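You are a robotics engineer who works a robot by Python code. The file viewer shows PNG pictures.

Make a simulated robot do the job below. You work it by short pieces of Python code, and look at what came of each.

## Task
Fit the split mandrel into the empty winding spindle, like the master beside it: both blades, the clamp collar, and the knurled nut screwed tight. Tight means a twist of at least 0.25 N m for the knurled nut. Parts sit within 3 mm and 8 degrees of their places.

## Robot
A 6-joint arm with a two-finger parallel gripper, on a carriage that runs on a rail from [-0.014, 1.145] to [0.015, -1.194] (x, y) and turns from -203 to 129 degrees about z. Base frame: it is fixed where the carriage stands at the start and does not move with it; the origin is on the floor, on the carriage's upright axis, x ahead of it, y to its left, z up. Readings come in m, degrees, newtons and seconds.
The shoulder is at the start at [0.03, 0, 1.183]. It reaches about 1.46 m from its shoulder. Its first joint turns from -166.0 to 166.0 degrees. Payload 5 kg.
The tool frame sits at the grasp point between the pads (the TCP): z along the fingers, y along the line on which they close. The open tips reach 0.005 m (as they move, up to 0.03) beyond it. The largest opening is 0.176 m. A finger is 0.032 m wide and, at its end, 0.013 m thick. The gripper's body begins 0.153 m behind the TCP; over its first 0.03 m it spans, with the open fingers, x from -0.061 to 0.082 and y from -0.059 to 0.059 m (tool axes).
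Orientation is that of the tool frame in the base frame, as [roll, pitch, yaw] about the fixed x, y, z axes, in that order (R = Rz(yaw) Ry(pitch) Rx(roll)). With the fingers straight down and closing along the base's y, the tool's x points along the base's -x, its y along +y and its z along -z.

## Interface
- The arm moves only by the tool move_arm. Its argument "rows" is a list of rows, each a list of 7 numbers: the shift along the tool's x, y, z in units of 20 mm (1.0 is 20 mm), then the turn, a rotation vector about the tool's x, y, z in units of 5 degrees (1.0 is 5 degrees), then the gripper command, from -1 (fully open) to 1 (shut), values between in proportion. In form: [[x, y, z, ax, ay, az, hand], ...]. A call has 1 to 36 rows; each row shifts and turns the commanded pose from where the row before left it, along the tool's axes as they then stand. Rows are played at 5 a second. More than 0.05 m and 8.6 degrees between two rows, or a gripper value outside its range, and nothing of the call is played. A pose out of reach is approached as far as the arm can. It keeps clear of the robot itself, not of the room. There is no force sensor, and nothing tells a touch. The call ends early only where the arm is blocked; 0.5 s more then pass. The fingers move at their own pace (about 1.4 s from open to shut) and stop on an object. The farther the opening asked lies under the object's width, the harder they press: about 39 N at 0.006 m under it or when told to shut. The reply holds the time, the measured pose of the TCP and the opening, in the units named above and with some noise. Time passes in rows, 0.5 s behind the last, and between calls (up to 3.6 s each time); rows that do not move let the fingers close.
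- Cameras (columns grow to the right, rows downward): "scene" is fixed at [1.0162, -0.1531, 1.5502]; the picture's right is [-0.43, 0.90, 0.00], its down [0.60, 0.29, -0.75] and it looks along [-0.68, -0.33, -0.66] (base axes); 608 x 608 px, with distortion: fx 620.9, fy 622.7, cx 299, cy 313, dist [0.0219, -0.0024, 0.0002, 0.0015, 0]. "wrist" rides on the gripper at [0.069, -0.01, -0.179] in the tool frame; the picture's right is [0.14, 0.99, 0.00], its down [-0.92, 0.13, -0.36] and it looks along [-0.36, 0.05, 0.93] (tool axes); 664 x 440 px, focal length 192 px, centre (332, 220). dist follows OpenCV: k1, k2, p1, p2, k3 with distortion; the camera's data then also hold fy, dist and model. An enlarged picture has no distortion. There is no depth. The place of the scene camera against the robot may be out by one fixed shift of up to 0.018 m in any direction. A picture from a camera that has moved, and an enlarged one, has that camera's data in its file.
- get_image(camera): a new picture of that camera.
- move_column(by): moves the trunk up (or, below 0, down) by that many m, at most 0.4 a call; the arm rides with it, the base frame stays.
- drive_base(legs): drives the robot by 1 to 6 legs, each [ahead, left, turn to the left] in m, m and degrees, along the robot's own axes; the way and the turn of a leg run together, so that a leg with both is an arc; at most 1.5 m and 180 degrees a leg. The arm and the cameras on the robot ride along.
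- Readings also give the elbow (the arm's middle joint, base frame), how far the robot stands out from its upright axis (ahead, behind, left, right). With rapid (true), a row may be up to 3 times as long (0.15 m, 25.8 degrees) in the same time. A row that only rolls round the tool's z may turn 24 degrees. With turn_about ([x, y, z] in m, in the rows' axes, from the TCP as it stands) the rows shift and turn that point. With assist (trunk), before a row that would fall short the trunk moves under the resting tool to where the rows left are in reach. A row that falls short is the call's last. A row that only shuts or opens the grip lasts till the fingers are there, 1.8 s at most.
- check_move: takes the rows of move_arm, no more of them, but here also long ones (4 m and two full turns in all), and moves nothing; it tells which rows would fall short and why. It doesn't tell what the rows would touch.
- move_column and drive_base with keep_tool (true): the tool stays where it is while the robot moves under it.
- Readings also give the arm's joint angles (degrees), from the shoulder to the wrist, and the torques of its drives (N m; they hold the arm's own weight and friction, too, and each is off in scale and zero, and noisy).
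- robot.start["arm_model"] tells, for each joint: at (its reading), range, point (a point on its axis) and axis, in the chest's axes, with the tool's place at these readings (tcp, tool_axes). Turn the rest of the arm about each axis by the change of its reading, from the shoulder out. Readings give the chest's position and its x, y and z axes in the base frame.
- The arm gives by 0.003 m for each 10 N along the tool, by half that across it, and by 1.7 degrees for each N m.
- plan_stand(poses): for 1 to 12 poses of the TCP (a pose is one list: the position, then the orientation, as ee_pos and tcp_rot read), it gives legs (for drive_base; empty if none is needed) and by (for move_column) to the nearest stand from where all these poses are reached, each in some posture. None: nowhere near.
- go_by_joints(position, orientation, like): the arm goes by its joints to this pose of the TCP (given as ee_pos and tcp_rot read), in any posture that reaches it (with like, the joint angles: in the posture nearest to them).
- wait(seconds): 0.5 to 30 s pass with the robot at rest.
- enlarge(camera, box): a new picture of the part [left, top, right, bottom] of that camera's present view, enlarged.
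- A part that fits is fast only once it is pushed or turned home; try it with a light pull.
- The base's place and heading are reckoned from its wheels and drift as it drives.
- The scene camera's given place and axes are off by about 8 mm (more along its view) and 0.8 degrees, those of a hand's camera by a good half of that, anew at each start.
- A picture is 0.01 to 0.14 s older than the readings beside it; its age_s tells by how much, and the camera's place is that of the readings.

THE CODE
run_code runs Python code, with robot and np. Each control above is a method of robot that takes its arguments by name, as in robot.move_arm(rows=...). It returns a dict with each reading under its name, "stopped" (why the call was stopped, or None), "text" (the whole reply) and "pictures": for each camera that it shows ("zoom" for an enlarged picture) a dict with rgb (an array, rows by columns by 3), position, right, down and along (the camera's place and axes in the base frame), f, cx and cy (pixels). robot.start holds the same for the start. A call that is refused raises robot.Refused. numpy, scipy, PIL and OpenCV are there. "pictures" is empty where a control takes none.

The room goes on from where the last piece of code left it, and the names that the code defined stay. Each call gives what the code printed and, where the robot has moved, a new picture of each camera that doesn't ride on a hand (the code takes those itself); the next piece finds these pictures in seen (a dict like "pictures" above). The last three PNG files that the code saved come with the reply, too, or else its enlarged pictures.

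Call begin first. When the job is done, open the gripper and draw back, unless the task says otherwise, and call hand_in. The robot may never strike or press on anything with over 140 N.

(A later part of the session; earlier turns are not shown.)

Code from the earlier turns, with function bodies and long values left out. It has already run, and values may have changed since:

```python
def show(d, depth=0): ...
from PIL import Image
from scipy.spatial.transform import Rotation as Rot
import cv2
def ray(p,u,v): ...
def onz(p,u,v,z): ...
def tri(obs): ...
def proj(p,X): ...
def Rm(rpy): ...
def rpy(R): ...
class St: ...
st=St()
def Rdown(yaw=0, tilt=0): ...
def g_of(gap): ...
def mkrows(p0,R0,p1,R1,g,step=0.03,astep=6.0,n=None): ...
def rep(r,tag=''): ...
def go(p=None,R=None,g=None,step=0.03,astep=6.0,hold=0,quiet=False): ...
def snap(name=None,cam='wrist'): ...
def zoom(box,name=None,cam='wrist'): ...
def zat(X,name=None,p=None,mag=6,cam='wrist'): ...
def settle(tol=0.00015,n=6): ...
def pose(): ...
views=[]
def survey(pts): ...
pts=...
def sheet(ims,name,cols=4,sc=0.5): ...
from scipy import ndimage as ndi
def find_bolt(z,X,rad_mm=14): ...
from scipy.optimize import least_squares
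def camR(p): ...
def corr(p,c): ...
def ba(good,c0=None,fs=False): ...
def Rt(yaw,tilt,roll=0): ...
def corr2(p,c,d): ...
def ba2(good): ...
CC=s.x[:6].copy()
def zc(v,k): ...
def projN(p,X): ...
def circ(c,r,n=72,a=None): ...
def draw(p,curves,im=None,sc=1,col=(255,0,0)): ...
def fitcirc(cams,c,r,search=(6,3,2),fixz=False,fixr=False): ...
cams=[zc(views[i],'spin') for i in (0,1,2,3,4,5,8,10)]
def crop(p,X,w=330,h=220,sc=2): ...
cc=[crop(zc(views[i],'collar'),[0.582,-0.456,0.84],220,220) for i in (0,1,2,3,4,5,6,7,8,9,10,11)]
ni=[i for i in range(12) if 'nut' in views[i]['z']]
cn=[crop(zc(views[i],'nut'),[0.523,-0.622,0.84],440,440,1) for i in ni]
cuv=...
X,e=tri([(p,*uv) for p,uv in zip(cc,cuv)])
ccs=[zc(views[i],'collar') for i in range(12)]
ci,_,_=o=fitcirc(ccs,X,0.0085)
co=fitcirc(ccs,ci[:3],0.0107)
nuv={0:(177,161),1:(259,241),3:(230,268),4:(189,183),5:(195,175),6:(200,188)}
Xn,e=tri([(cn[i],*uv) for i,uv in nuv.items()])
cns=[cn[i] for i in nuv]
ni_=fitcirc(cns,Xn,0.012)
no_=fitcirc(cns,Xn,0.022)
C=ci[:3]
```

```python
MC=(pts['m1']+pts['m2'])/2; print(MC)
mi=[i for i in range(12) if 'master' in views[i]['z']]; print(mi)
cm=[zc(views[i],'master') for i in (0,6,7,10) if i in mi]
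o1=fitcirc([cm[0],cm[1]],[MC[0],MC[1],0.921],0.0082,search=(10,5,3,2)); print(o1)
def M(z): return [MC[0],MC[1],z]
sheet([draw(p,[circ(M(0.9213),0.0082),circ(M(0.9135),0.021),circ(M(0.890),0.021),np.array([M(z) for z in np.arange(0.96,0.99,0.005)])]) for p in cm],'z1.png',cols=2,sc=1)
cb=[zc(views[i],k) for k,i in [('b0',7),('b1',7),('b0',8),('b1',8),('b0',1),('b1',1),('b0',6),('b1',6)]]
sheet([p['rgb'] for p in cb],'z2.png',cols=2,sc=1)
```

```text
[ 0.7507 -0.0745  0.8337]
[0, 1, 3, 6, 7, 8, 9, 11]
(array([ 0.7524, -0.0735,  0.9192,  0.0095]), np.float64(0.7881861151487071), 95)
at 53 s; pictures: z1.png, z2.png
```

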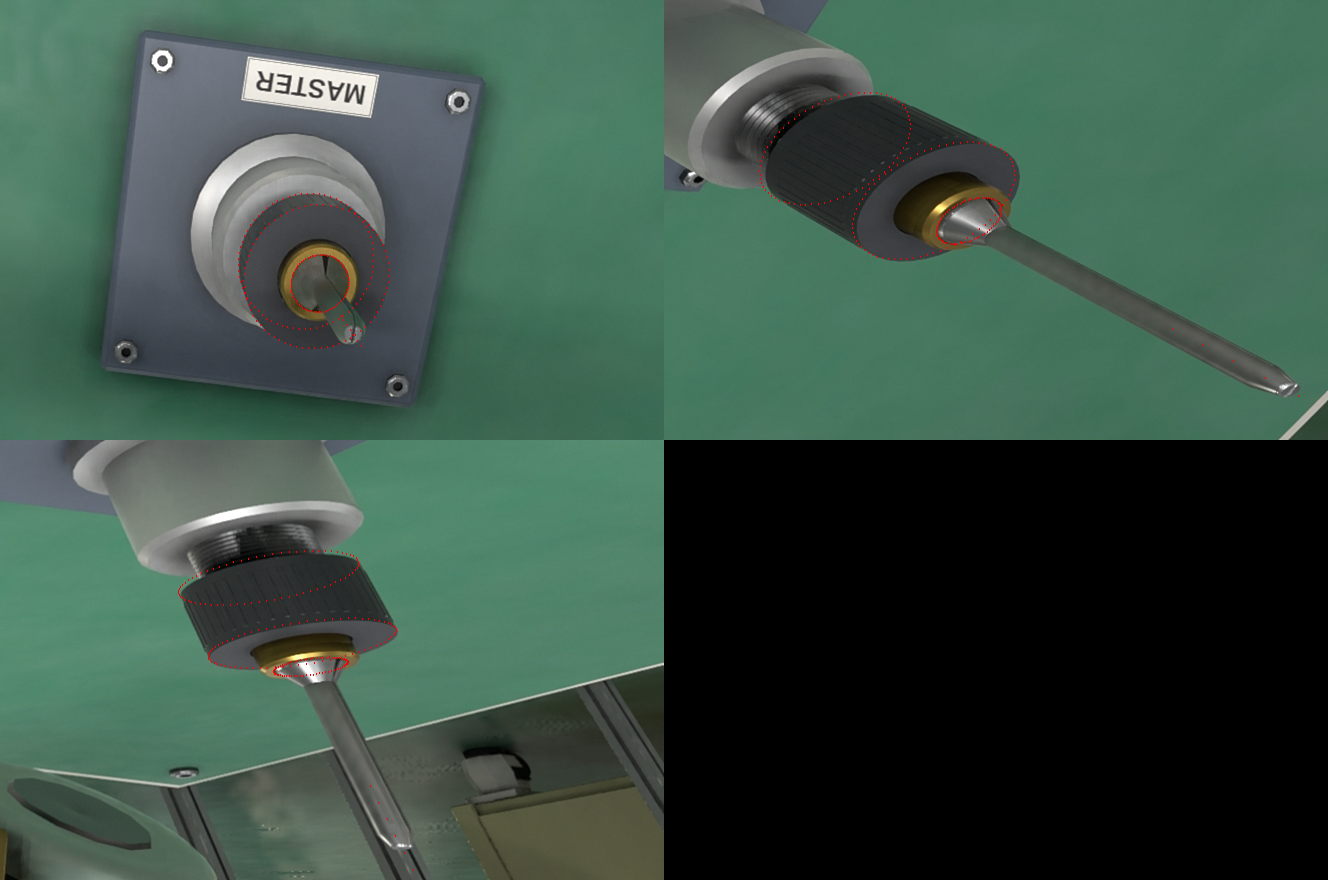

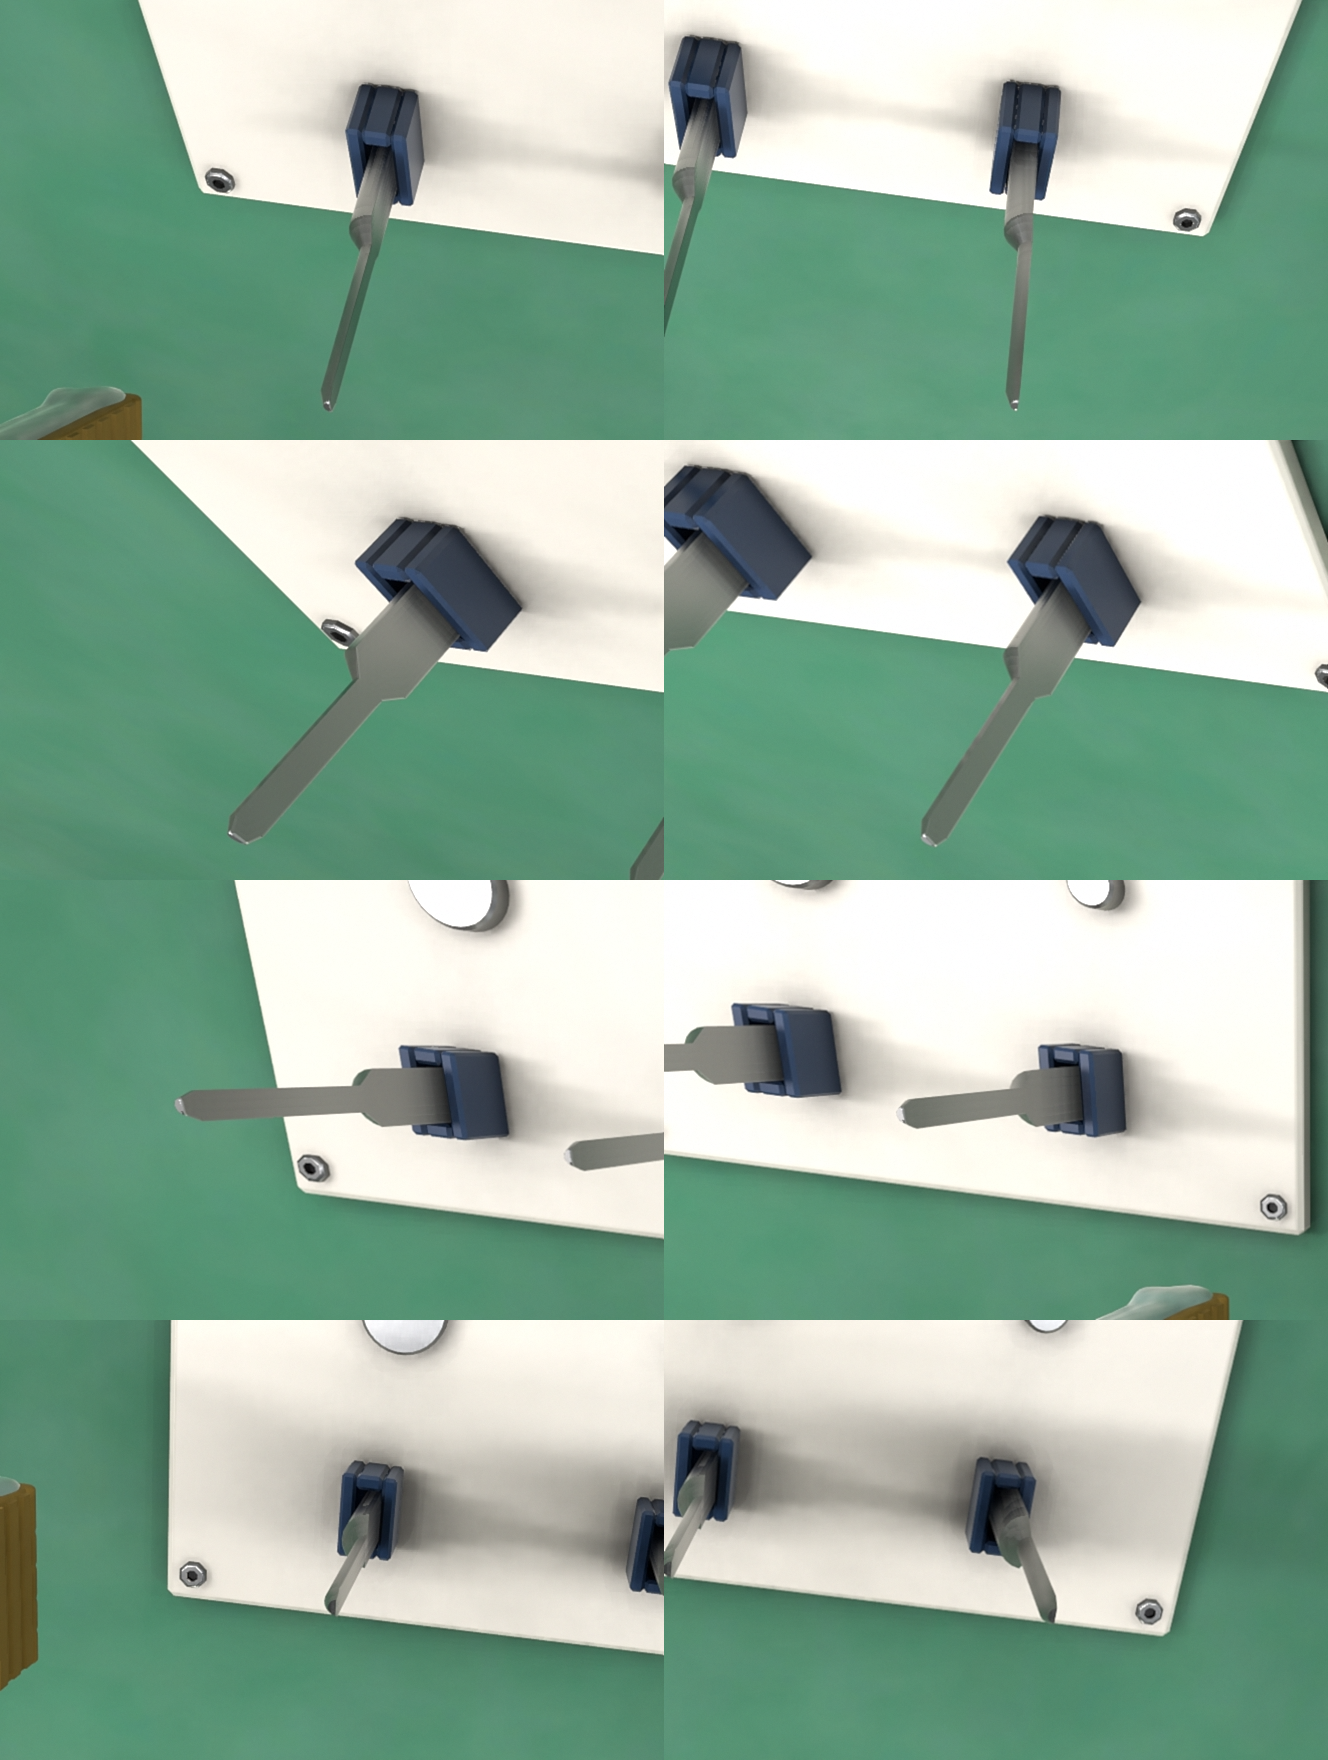

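```python
print('master tip',tri([(cm[0],353,334),(cm[1],627,390),(cm[2],404,408)]))
b0tip=tri([(cb[0],329,407),(cb[2],237,397),(cb[4],180,227),(cb[6],333,293)]);b1tip=tri([(cb[1],352,406),(cb[3],266,401),(cb[5],237,235),(cb[7],387,300)])
print(b0tip,b1tip)
# flat-face corners of blade 0: shank top (-x,+x), neck (-x,+x)
for nm,a,b in [('sh-x',(358,207),(371,189)),('sh+x',(405,257),(376,245)),('neck-x',(358,239),(354,207)),('neck+x',(383,261),(358,232)),('tip-x',(229,380),(192,211)),('tip+x',(262,397),(196,240)),('hold-x',(412,147),(443,188)),('hold+x',(456,197),(448,244))]:
    print(nm,tri([(cb[2],*a),(cb[4],*b)]))
print('holder top',tri([(cb[2],484,211),(cb[4],468,259),(cb[0],412,204)]),'base',tri([(cb[2],522,168),(cb[4],509,255),(cb[0],424,163)]))
```

```text
master tip (array([ 0.7506, -0.0743,  0.9788]), [0.0002443926720766982, 8.671705648438611e-05, 0.00019171647127553547])
(array([ 0.6826, -0.5976,  0.9303]), [0.0002509507552264415, 0.0005569713932204983, 0.00031877178247873884, 0.0008749728345935656]) (array([ 0.6815, -0.5074,  0.9303]), [0.00036632811647677014, 0.00013330619603488646, 0.0004613762417145253, 0.0006491711176156593])
sh-x (array([ 0.6746, -0.5985,  0.8729]), [0.00017015326296038674, 0.00017015326296014566])
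sh+x (array([ 0.69  , -0.599 ,  0.8732]), [0.0005360164345264502, 0.0005360164345264713])
neck-x (array([ 0.6793, -0.5987,  0.8791]), [0.0002757270651163142, 0.0002757270651162004])
neck+x (array([ 0.6862, -0.5984,  0.8791]), [0.000639917621448879, 0.0006399176214488926])
tip-x (array([ 0.6784, -0.5969,  0.9282]), [0.0004984789280154943, 0.0004984789280155636])
tip+x (array([ 0.6857, -0.5978,  0.9268]), [0.0003035821657323556, 0.00030358216573250866])
hold-x (array([ 0.6739, -0.5968,  0.8498]), [0.0005710466192981562, 0.0005710466192983402])
hold+x (array([ 0.6905, -0.5986,  0.8485]), [0.0003985776144342506, 0.00039857761443420637])
holder top (array([ 0.694 , -0.5934,  0.8484]), [0.0007079071212829955, 0.0005973024492450035, 0.000281593367595971]) base (array([ 0.6942, -0.5931,  0.8305]), [0.00044379313986477183, 0.00016680974450267478, 0.0003232887486526788])
at 53 s; pictures: none, as the robot has not moved
```

```python
go([0.60,-0.62,1.08],Rdown(0)); settle()
Sb=snap(cam='scene')
sob=[]
for k in ['s0','s1','s2','s3','p0','p1','p2']:
    z=zat(pts[k]-[0,0.004,0.015],p=Sb,cam='scene'); sob.append((k,z))
ims=[];so=[]
for k,z in sob:
    d=find_bolt(z,pts[k]-[-0.002,0.006,0.015],16); so.append((k,z,d[0]))
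    im=z['rgb'].copy(); cv2.circle(im,tuple(int(round(a)) for a in d[0]),2,(255,0,0),-1); ims.append(im)
sheet(ims,'z1.png',cols=4,sc=0.5)
```

```text
t 55.0 pos [0.6002, -0.6182, 1.0763] rot [179.7, 0.4, -180.0] gap 0.1759 err [ 0.2  1.8 -3.7] stopped None
at 56 s; pictures: scene, z1.png
```

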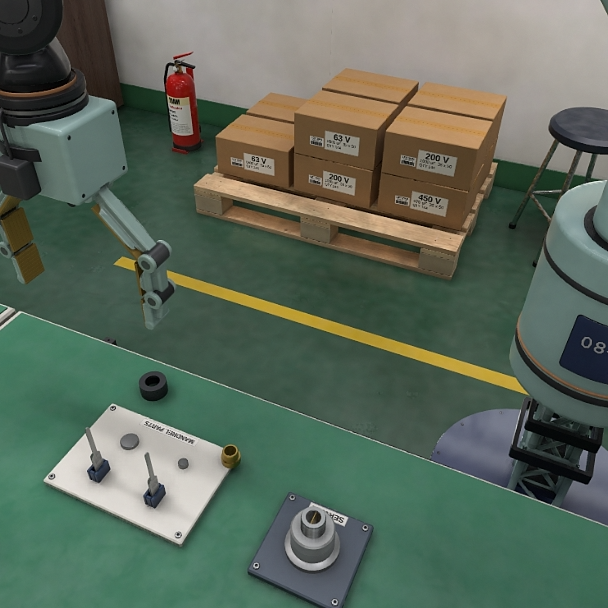

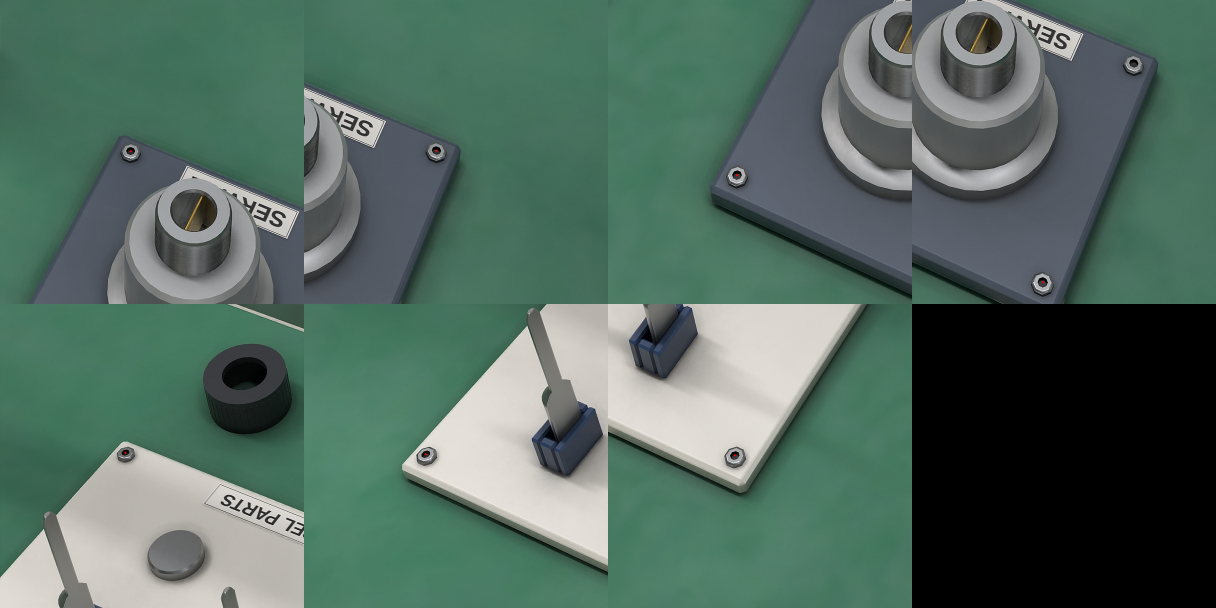

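```python
def sres(c):
    return np.r_[np.concatenate([projN(corr(z,c),np.atleast_2d(pts[k]))[0]-uv for k,z,uv in so])/0.3,c[:3]/0.02]
s=least_squares(sres,np.zeros(6),x_scale=0.001); SC=s.x; print(SC[:3]*1000,np.degrees(SC[3:]),s.fun[:-3]*0.3)
SP=np.array([0.6532,-0.2964,0.8994])
def szoom(X,name=None,mag=6):
    p=corr(Sb,SC); u,v=proj(p,X); w=608/mag
    l=np.clip(u-w/2,0,608-w);t=np.clip(v-w/2,0,608-w)
    return corr(zoom([l,t,l+w,t+w],name,'scene'),SC)
zs=szoom(SP); print(fitcirc([zs],SP,0.0141,fixz=True),fitcirc([zs],SP,0.0091,fixz=True))
def locate(W=None,keys=None,verbose=True):
    W=snap() if W is None else W
    q0=corr(W,CC); ob=[]
    for k in keys or ['s0','s1','s2','s3','p0','p1','p2','m0','m1','m2']:
        if (pts[k]-q0['position'])@q0['along']<0.05: continue
        u,v=proj(q0,pts[k])
        if not(8<u<656 and 8<v<305): continue
        z=zat(pts[k],p=q0); d=find_bolt(corr(z,CC),pts[k],3.0)
        if d is None or d[1]<0.28 or not 1.15<d[2]<2.3: continue
        ob.append((k,z,d[0]))
    def res(d):
        return np.r_[np.concatenate([projN(corr2(z,CC,d),np.atleast_2d(pts[k]))[0]-uv for k,z,uv in ob])/0.25 if ob else [],d[:3]/0.0006,d[3:]/np.radians(0.07)]
    for it in range(4):
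        s=least_squares(res,np.zeros(6),x_scale=0.001,loss='cauchy',f_scale=3)
        e=np.linalg.norm(s.fun[:-6].reshape(-1,2),axis=1)*0.25
        if len(e) and e.max()>1.0: ob.pop(int(e.argmax()))
        else: break
    if verbose: print('locate',[o[0] for o in ob],np.round(e,2),s.x[:3]*1000,np.degrees(s.x[3:]))
    st.d=s.x; st.W=corr2(W,CC,s.x)
    return st.W
def wzoom(X,name=None,mag=6):
    return corr2(zat(X,name,p=st.W,mag=mag),CC,st.d)
# hand-eye
HE_R=Rot.from_matrix([Rm(v['r']['tcp_rot']).T@camR(corr2(v['W'],CC,v['d'])) for v in views]).mean().as_matrix()
HE_t=np.mean([Rm(v['r']['tcp_rot']).T@(corr2(v['W'],CC,v['d'])['position']-v['r']['ee_pos']) for v in views],0); print(HE_t)
def tcp(W=None):
    W=st.W if W is None else W
    R=camR(W)@HE_R.T; return W['position']-R@HE_t,R
go([0.65,-0.42,0.98],Rdown(0)); go(g=1.0,hold=3); r=settle(); print(r['finger_gap'])
W=locate(); P,R=tcp(); print(P,rpy(R),r['ee_pos'],r['tcp_rot'])
F1w=wzoom(P+R@[0,0,0.02],'z1.png'); F1s=szoom(P+R@[0,0,0.0],'z2.png')
Image.fromarray(W['rgb']).save('w.png')
```

```text
[ 4.6245 -2.823  -5.8316] [ 0.3047  0.55   -0.1305] [-0.2961 -0.091   0.1333  0.0326 -0.0417  0.1776  0.1028 -0.1752  0.0374
  0.0517  0.0501 -0.2089  0.0059  0.2107]
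(array([ 0.6532, -0.2965,  0.8994,  0.014 ]), np.float64(0.2370147402043143), 74) (array([ 0.6532, -0.2965,  0.8994,  0.0092]), np.float64(0.00881877900940561), 74)
[ 0.071  -0.0114 -0.1861]
 t 58.5 pos [0.652, -0.4199, 0.976] rot [-179.4, 0.1, 179.9] gap 0.1759 err [ 2.   0.1 -4. ] stopped None
 t 60.8 pos [0.6522, -0.4195, 0.9768] rot [-179.9, 0.1, 180.0] gap 0.0 err [ 2.2  0.5 -3.2] stopped None
0.0
locate ['s0', 's1', 's2', 's3', 'p0', 'm0', 'm1', 'm2'] [0.04 0.06 0.13 0.1  0.04 0.27 0.18 0.07] [-0.3377  0.2935 -0.6824] [-0.011   0.0218 -0.0347]
[ 0.6514 -0.4201  0.9761] [-179.8817   -0.0784  179.9752] [0.6522, -0.4195, 0.9769] [-179.9, 0.1, 180.0]
at 62 s; pictures: scene, z1.png, z2.png, w.png
```

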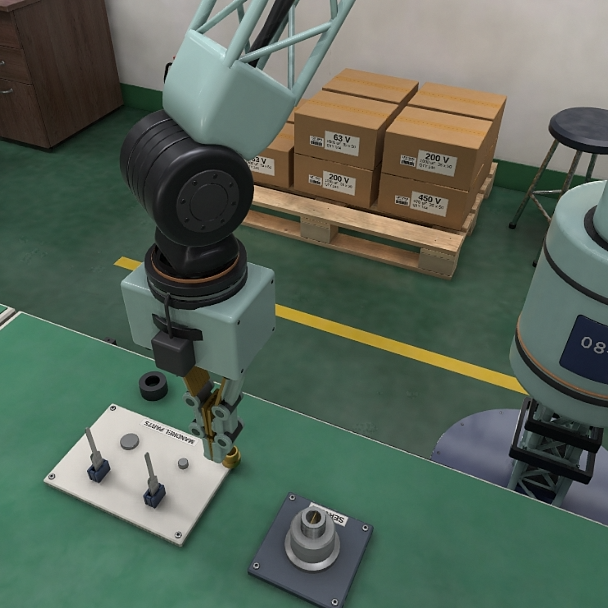

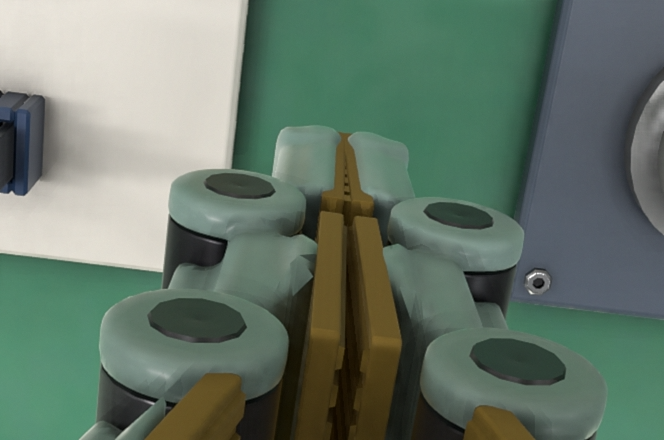

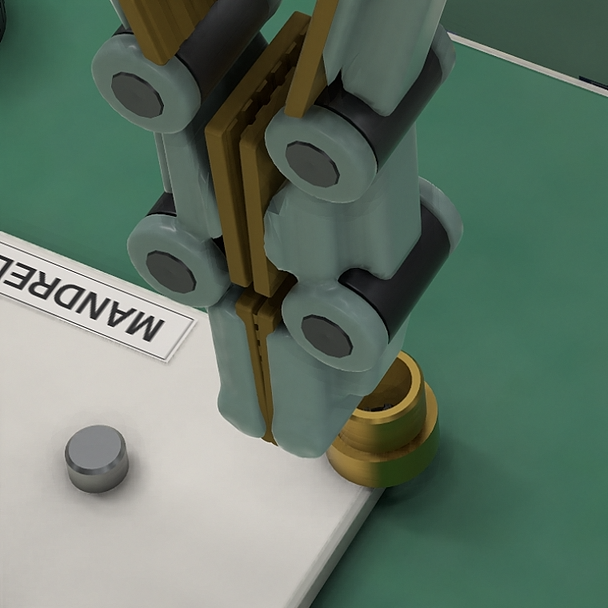

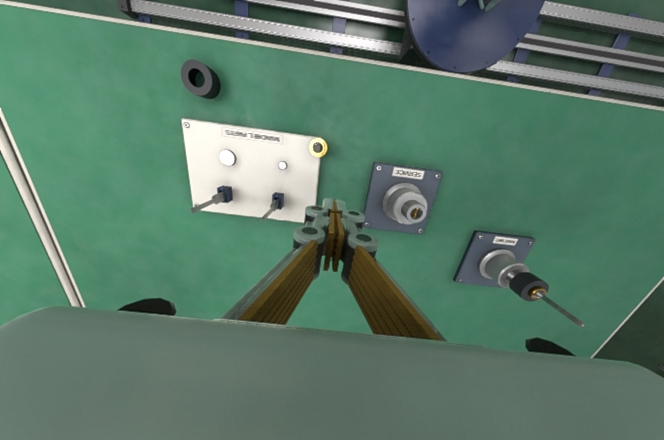

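```python
def intool(p,u,v,axis,val,PR=None):
    P,R=tcp() if PR is None else PR
    o,d=ray(p,u,v); o=R.T@(o-P); d=R.T@d
    return (o+d*(val-o[axis])/d[axis])*1000
print('wrist tip',intool(F1w,345,133,0,0.016),intool(F1w,345,133,1,0))
print('scene tip',intool(F1s,271,442,0,-0.016),intool(F1s,271,442,1,0))
print('scene pad top',intool(F1s,254,310,0,-0.016),intool(F1s,254,310,1,0))
print('wrist pad top',intool(F1w,346,203,0,0.016))
# yaw 90: look at the fingers with the scene camera nearly edge-on
go([0.65,-0.40,0.99],Rdown(35)); 
out=[];FG={}
for gap in (0.0,0.004,0.012,0.022,0.042,0.06):
    go(g=g_of(gap) if gap>0 else 1.0,hold=3,quiet=True); r=settle(); W=locate(verbose=False); P,R=tcp()
    a=szoom(P+R@[0,0,0.0]); b=wzoom(P+R@[0,0,0.015]); FG[gap]=(a,b,P,R,r['finger_gap']); print(gap,r['finger_gap'],P,rpy(R))
    G=r['finger_gap']/2
    cur=[np.array([P+R@[x,y,z] for z in np.arange(0,0.0301,0.005)]) for x in (-0.016,0.016) for y in (-G,G)]
    out.append(draw(a,cur[:2]))
sheet(out,'z1.png',cols=3,sc=1)
```

```text
wrist tip [16.      0.2839 24.6742] [17.3346  0.     19.5587]
scene tip [-16.       0.0676  25.0959] [-15.9132   0.      25.2471]
scene pad top [-16.       0.3633 -16.699 ] [-15.5331   0.     -15.9421]
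wrist pad top [ 16.     -0.268 -17.734]
 t 63.6 pos [0.6513, -0.3999, 0.9866] rot [-179.8, -0.1, -145.0] gap 0.0 err [ 1.3  0.1 -3.4] stopped None
0.0 0.0 [ 0.6512 -0.4002  0.9863] [-179.7131   -0.0117 -145.1195]
0.004 0.0042 [ 0.6512 -0.4002  0.9863] [-179.7103   -0.0123 -145.1196]
0.012 0.012 [ 0.6512 -0.4002  0.9863] [-179.7054   -0.0095 -145.1177]
0.022 0.0221 [ 0.6512 -0.4002  0.9863] [-179.7053   -0.0062 -145.1167]
0.042 0.0418 [ 0.6512 -0.4002  0.9863] [-179.7049   -0.0076 -145.1171]
0.06 0.0599 [ 0.6512 -0.4002  0.9863] [-179.7051    0.0006 -145.1162]
at 77 s; pictures: scene, z1.png
```

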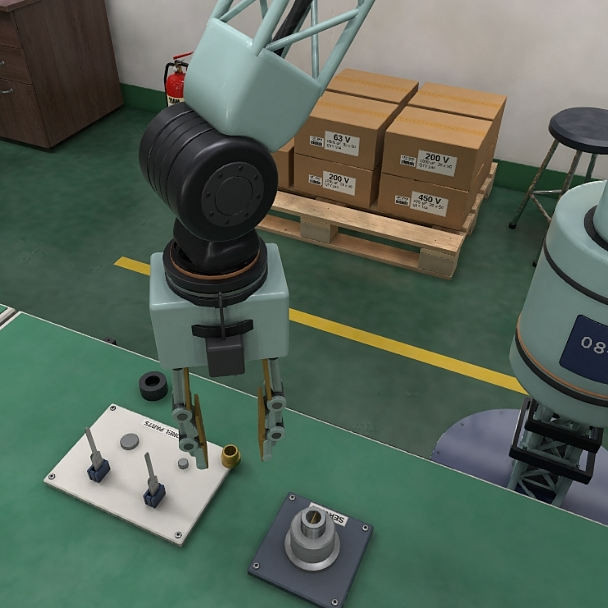

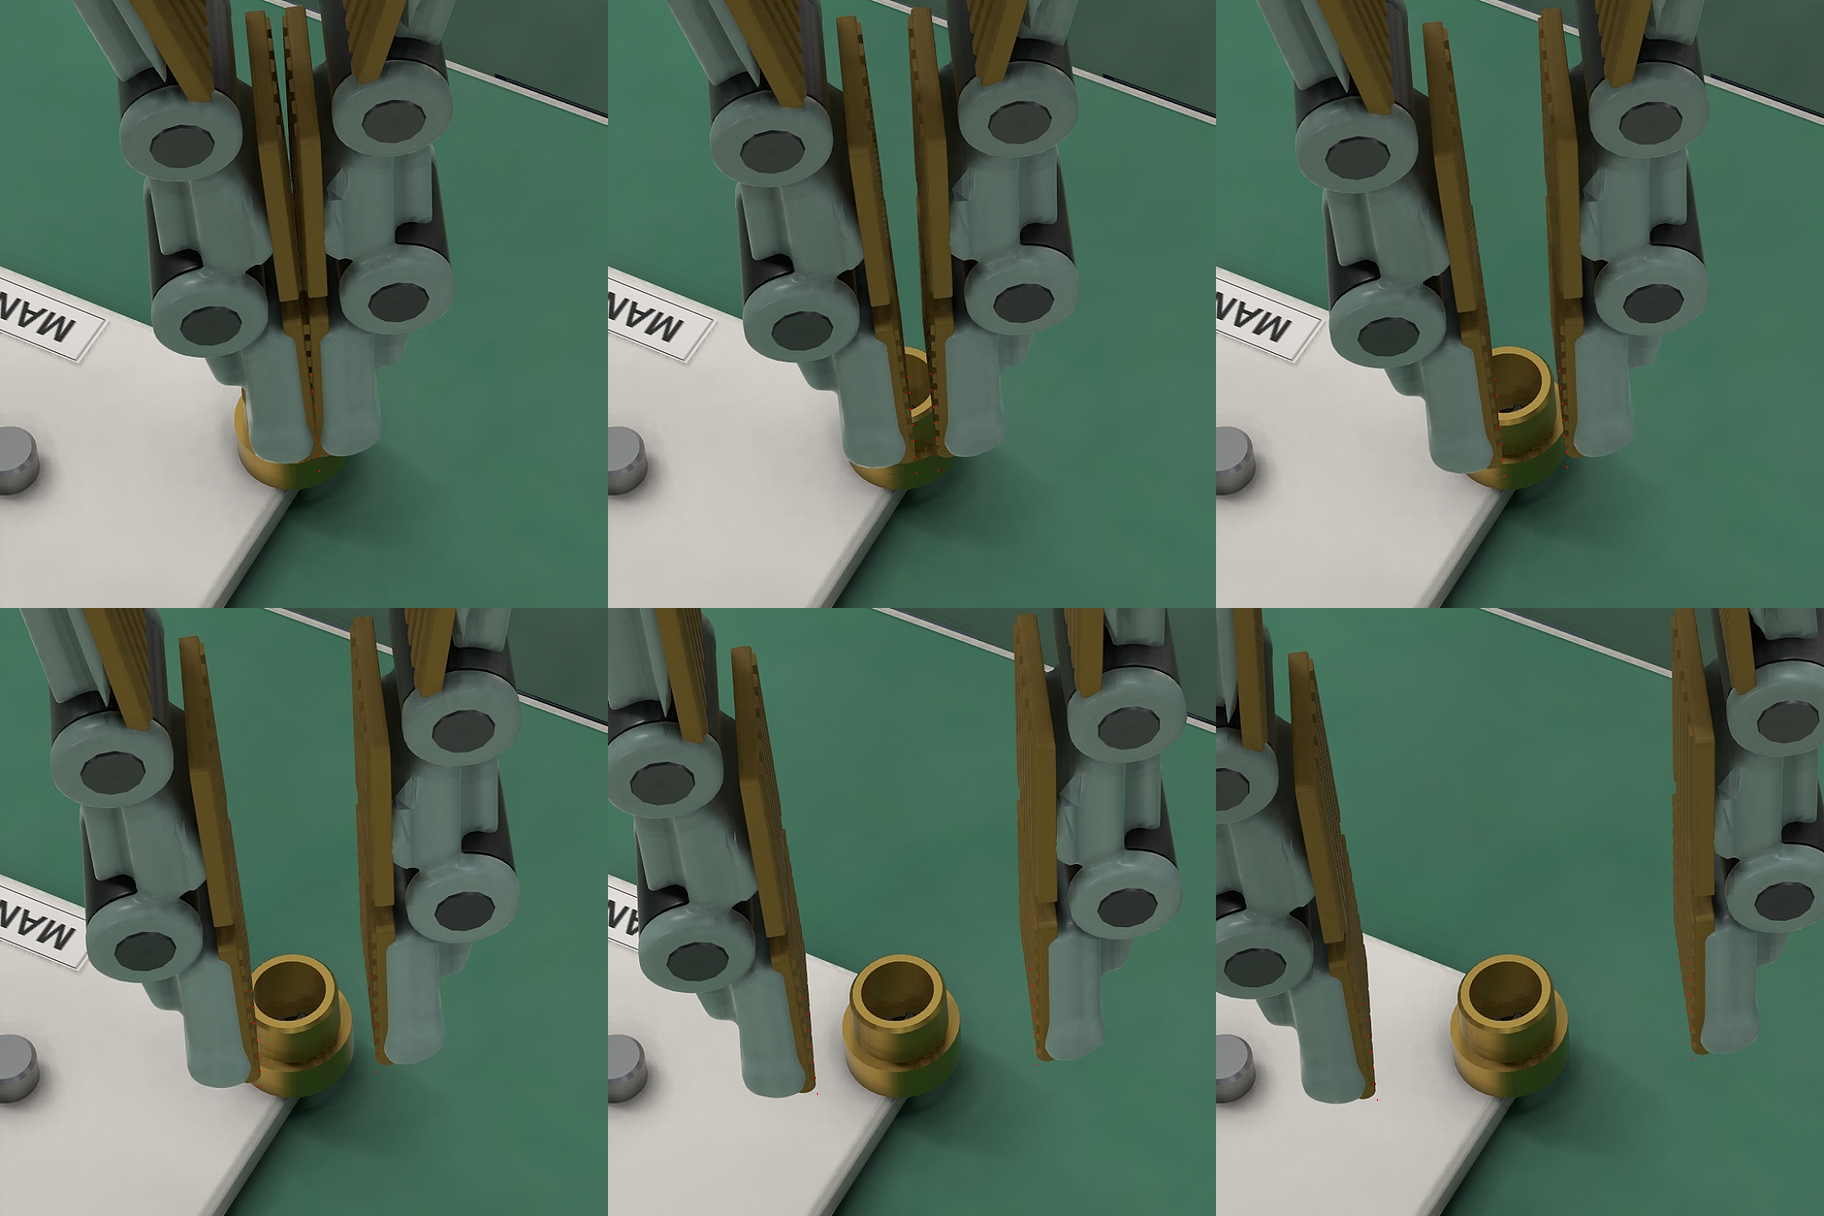

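```python
for gap,l,r_ in [(0.004,(304,461),(333,456)),(0.012,(281,469),(353,455)),(0.022,(256,473),(381,455)),(0.042,(203,484),(436,452)),(0.06,(153,490),(483,445))]:
    a,b,P,R,_=FG[gap]; print(gap,intool(a,*l,0,-0.016,(P,R)),intool(a,*r_,0,-0.016,(P,R)))
def perr(Pt,Rt_):
    P,R=tcp(); return np.array(Pt)-P, Rot.from_matrix(Rt_@R.T).as_rotvec()
def look(verbose=False):
    settle(); locate(verbose=verbose); return tcp()
def servo(Pt,Rt_,tol=0.00025,atol=0.12,n=5,gain=1.0,axes=(1,1,1)):
    for i in range(n+1):
        look(); e,w=perr(Pt,Rt_); e=e*np.array(axes)
        print('  servo',i,np.round(e*1000,2),np.round(np.degrees(w),2))
        if (np.abs(e).max()<tol and np.degrees(np.abs(w)).max()<atol) or i==n: break
        assert np.abs(e).max()<0.008
        go(st.p+gain*e,Rot.from_rotvec(gain*w).as_matrix()@st.R,quiet=True)
    return tcp()
YAW=0.7
B1=np.array([0.6815,-0.5083,0.9303])
go([B1[0],B1[1]+0.0114,0.98],Rdown(YAW),g=g_of(0.03))
P,R=servo([B1[0],B1[1]+0.0114,0.976],Rdown(YAW))
a=wzoom(B1-[0,0,0.03],'z1.png'); Image.fromarray(st.W['rgb']).save('w.png')
```

```text
0.004 [-16.      -2.7335  26.3778] [-16.       2.7915  25.9886]
0.012 [-16.      -7.202   27.9631] [-16.       6.554   26.4967]
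0.022 [-16.     -11.9498  28.2092] [-16.      11.8409  27.6553]
0.042 [-16.     -22.0681  29.4991] [-16.      22.3064  28.9655]
0.06 [-16.     -31.4658  29.3975] [-16.      31.3627  28.7431]
 t 78.3 pos [0.6815, -0.4975, 0.9769] rot [-179.9, -0.2, -179.4] gap 0.03 err [ 0.  -0.6 -3.1] stopped None
  servo 0 [0.84 0.52 0.11] [ 0.32  0.01 -0.05]
  servo 1 [-1.07 -0.35  0.03] [-0.13 -0.24 -0.06]
  servo 2 [-0.85 -0.13 -0.4 ] [0.   0.07 0.24]
  servo 3 [ 0.87 -0.42 -0.37] [0.   0.07 0.24]
  servo 4 [0.45 0.51 0.67] [-0.    0.08 -0.27]
  servo 5 [-0.52  0.05 -0.32] [-0.    0.06 -0.27]
at 87 s; pictures: scene, z1.png, w.png
```

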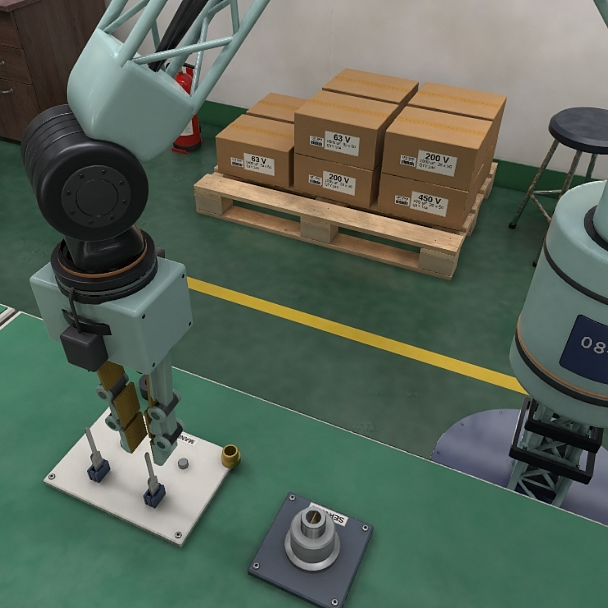

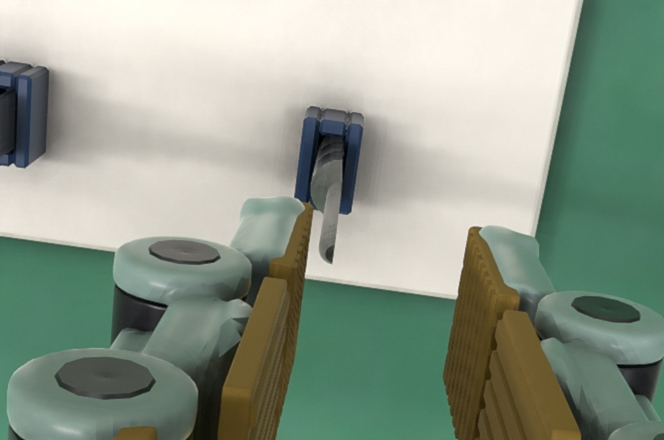

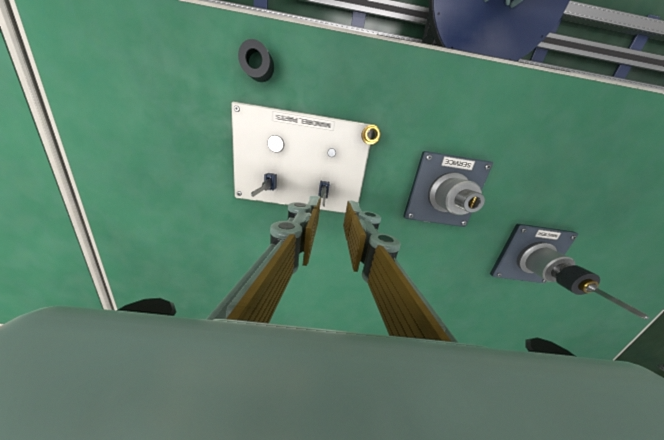

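```python
def blade_model(c,yaw=0.7,ax=(0,0,1)):
    # c: point at the bottom, on the mandrel's axis plane; round side toward local -y
    Rz=Rot.from_euler('z',yaw,degrees=True).as_matrix()
    ax=np.array(ax,float);ax/=np.linalg.norm(ax); Rb=Rot.align_vectors([ax],[[0,0,1]])[0].as_matrix()@Rz
    a=np.linspace(np.pi,2*np.pi,25); cs=[]
    for z,r in [(0,0.0079),(0.043,0.0079),(0.0495,0.0037),(0.097,0.0037),(0.1,0.002)]:
        cs.append(c+circ([0,0,z],r,a=a)@Rb.T); cs.append(c+np.array([[x,0,z] for x in np.linspace(-r,r,9)])@Rb.T)
    return cs
q=crop(a,B1-[0,0,0.045],220,220,4); sz=szoom(B1-[0,0,0.05]); sq=crop(sz,B1-[0,0,0.05],440,440,2)
sheet([draw(q,blade_model(np.array([0.6815,-0.5068,0.8303]))),draw(sq,blade_model(np.array([0.6815,-0.5068,0.8303])))],'z1.png',cols=2,sc=1)
P0,R0=look()
for d in [(0,0,0),(0,0,0),(0.3,0,0),(0.3,0,0),(0.3,0,0),(-0.3,0,0),(-0.3,0,0),(-0.3,0,0),(0,0.3,0),(0,0.3,0),(0,0.3,0),(0,-0.3,0),(0,-0.3,0),(0,-0.3,0)]:
    go(st.p+np.array(d)/1000,quiet=True); P,R=look(); print(d,np.round((P-P0)*1000,2),np.round(np.degrees(Rot.from_matrix(R@R0.T).as_rotvec()),2))
```

```text
(0, 0, 0) [ 0.02 -0.01  0.  ] [-0.  0.  0.]
(0, 0, 0) [-0.01 -0.01  0.02] [-0. -0.  0.]
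(0.3, 0, 0) [ 0.01 -0.    0.02] [-0.  0.  0.]
(0.3, 0, 0) [ 1.21 -0.42  0.14] [-0.02 -0.04  0.  ]
(0.3, 0, 0) [ 1.23 -0.43  0.14] [-0.02 -0.04  0.  ]
(-0.3, 0, 0) [ 0.44 -0.88  0.06] [-0.01 -0.    0.  ]
(-0.3, 0, 0) [ 0.42 -0.88  0.04] [-0.01 -0.01  0.  ]
(-0.3, 0, 0) [ 0.45 -0.86  0.06] [-0.01  0.    0.  ]
(0, 0.3, 0) [-0.12  0.03  0.02] [-0.   -0.04  0.  ]
(0, 0.3, 0) [-0.1   0.01  0.05] [-0.01 -0.03  0.  ]
(0, 0.3, 0) [-0.11  0.    0.04] [-0.01 -0.04  0.  ]
(0, -0.3, 0) [-0.09  0.02  0.06] [-0.01 -0.03  0.  ]
(0, -0.3, 0) [-0.11  0.01  0.04] [-0.   -0.04 -0.  ]
(0, -0.3, 0) [-0.07  0.02  0.04] [-0.01 -0.03  0.  ]
at 107 s; pictures: scene, z1.png
```

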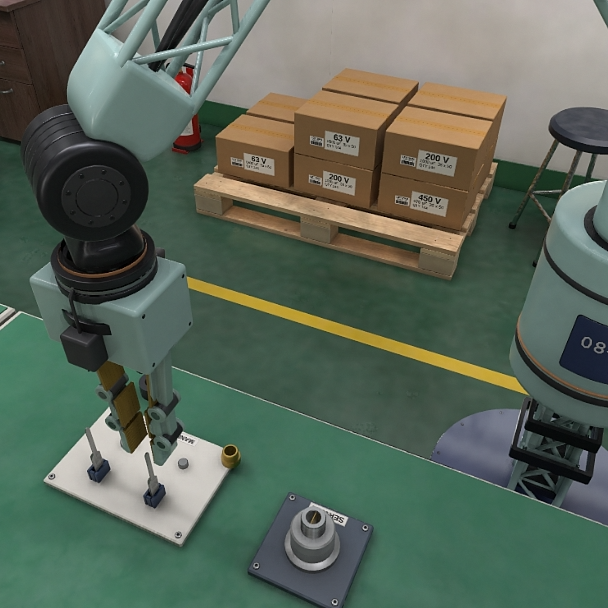

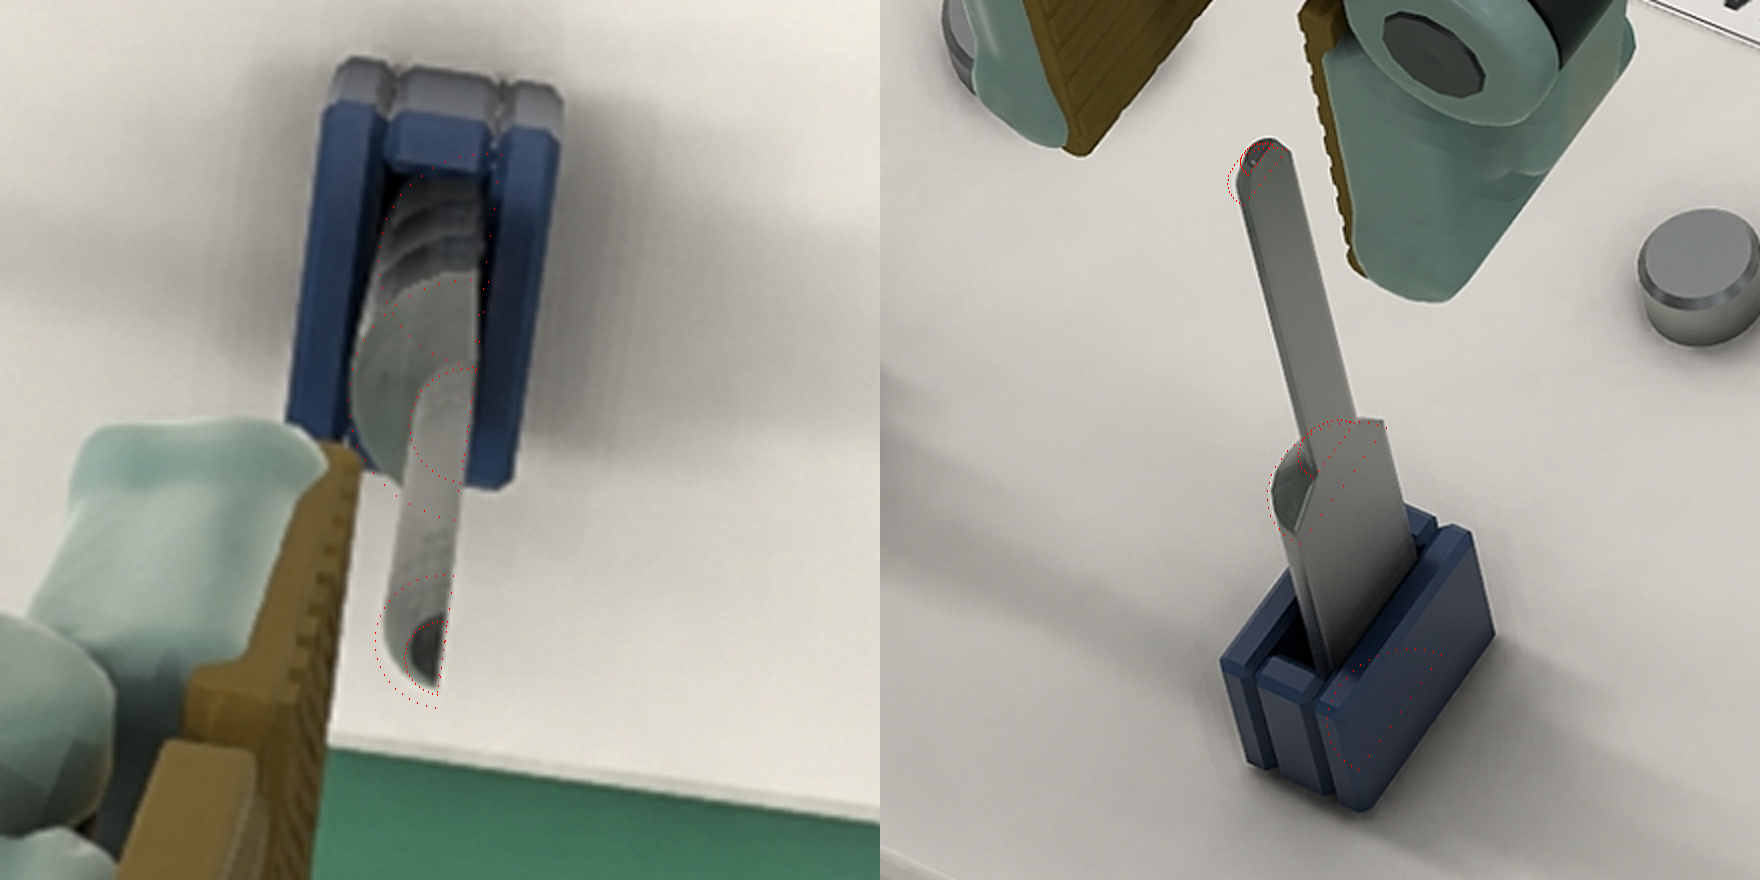

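```python
def servo(Pt,Rt_,tol=0.00035,atol=0.3,n=8,gain=0.5,axes=(1,1,1),fn=None):
    for i in range(n+1):
        look(); e,w=perr(Pt,Rt_) if fn is None else fn(); e=e*np.array(axes)
        ok=(np.abs(e)<tol).all() and np.degrees(np.abs(w)).max()<atol
        if ok or i==n or i==0: print('  servo',i,np.round(e*1000,2),np.round(np.degrees(w),2))
        if ok or i==n: break
        assert np.abs(e).max()<0.008
        k=np.where(np.abs(e)>0.0015,0.8,gain); w=np.where(np.degrees(np.abs(w))>atol*0.7,w,0)
        go(st.p+k*e,Rot.from_rotvec(gain*w).as_matrix()@st.R,quiet=True)
    return tcp()
def rel(d,step=0.01,**k): return go(st.p+np.array(d,float)/1000,step=step,**k)
def goto(Pt,Rt_=None,step=0.02,**k):
    # keeps the present offset between command and true pose
    P,R=tcp(); Rt_=R if Rt_ is None else Rt_
    return go(st.p+np.array(Pt)-P,Rt_@R.T@st.R,step=step,**k)
G1=np.array([0.6815,-0.5085,0.9383])
look(); goto(G1+[0,0,0.03],Rdown(YAW),g=g_of(0.016)); look(); print(tcp()[0])
goto(G1,Rdown(YAW),step=0.008)
P,R=servo(G1,Rdown(YAW),tol=np.array([0.0006,0.0003,0.001]))
a=wzoom(B1-[0,0,0.03],'z1.png'); b=szoom(B1-[0,0,0.04],'z2.png')
```

```text
t 108.4 pos [0.6825, -0.5099, 0.9674] rot [179.9, 0.0, -179.5] gap 0.0162 err [ 1.2 -1.6 -4.6] stopped None
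[ 0.6826 -0.5098  0.968 ]
 t 110.6 pos [0.6819, -0.5059, 0.9387] rot [-180.0, 0.0, -179.5] gap 0.0162 err [ 1.7  1.1 -3.6] stopped None
  servo 0 [ 0.46 -1.03  0.23] [0.   0.07 0.23]
  servo 1 [ 0.05 -0.08  0.25] [-0.    0.08  0.23]
at 113 s; pictures: scene, z1.png, z2.png
```

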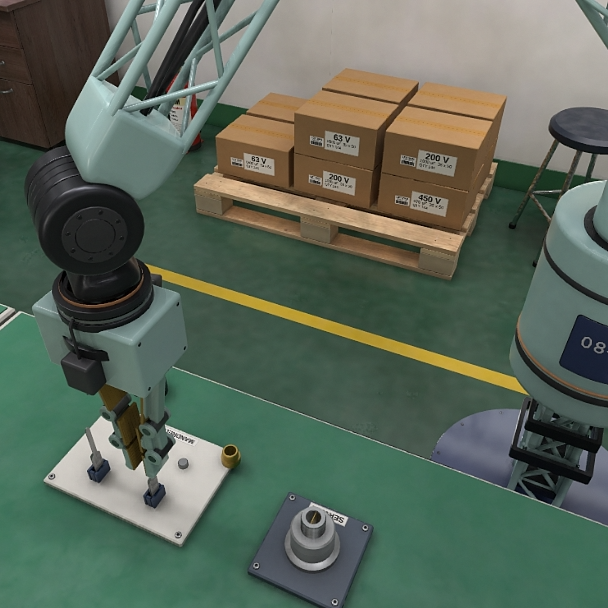

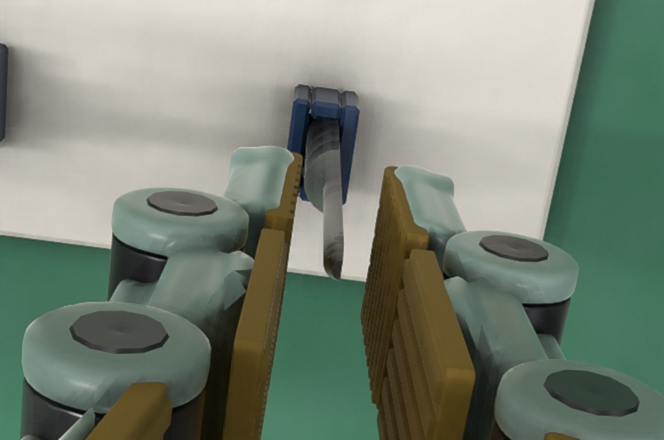

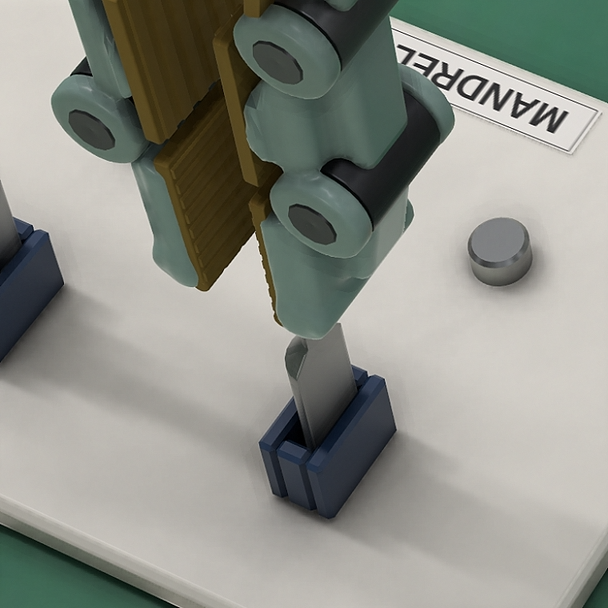

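```python
go(g=g_of(0.007),hold=2); go(g=1.0,hold=4)
P,R=look(True); print(P,rpy(R),st.last['finger_gap'])
a=wzoom(B1-[0,0,0.03]); b=szoom(B1-[0,0,0.04])
m=blade_model(np.array([0.6815,-0.5068,0.8303]))
sheet([draw(crop(a,B1-[0,0,0.045],220,220,4),m),draw(crop(b,B1-[0,0,0.05],440,440,2),m)],'z1.png',cols=2,sc=1)
PG,RG=P,R
```

```text
t 113.8 pos [0.6809, -0.5078, 0.9381] rot [-180.0, 0.1, -179.0] gap 0.0079 err [ 0.4 -0.3 -4.3] stopped None
 t 115.4 pos [0.6809, -0.5078, 0.938] rot [-180.0, 0.1, -179.0] gap 0.0032 err [ 0.4 -0.3 -4.4] stopped None
locate ['s0', 's1', 's2', 's3', 'p0', 'p1', 'm0', 'm1', 'm2'] [0.11 0.04 0.17 0.1  0.18 0.13 0.06 0.18 0.11] [ 0.2602 -1.0417 -0.8402] [-0.0181 -0.0197  0.068 ]
[ 0.6815 -0.5084  0.938 ] [-179.993     0.0654 -179.0332] 0.0032
at 116 s; pictures: scene, z1.png
```

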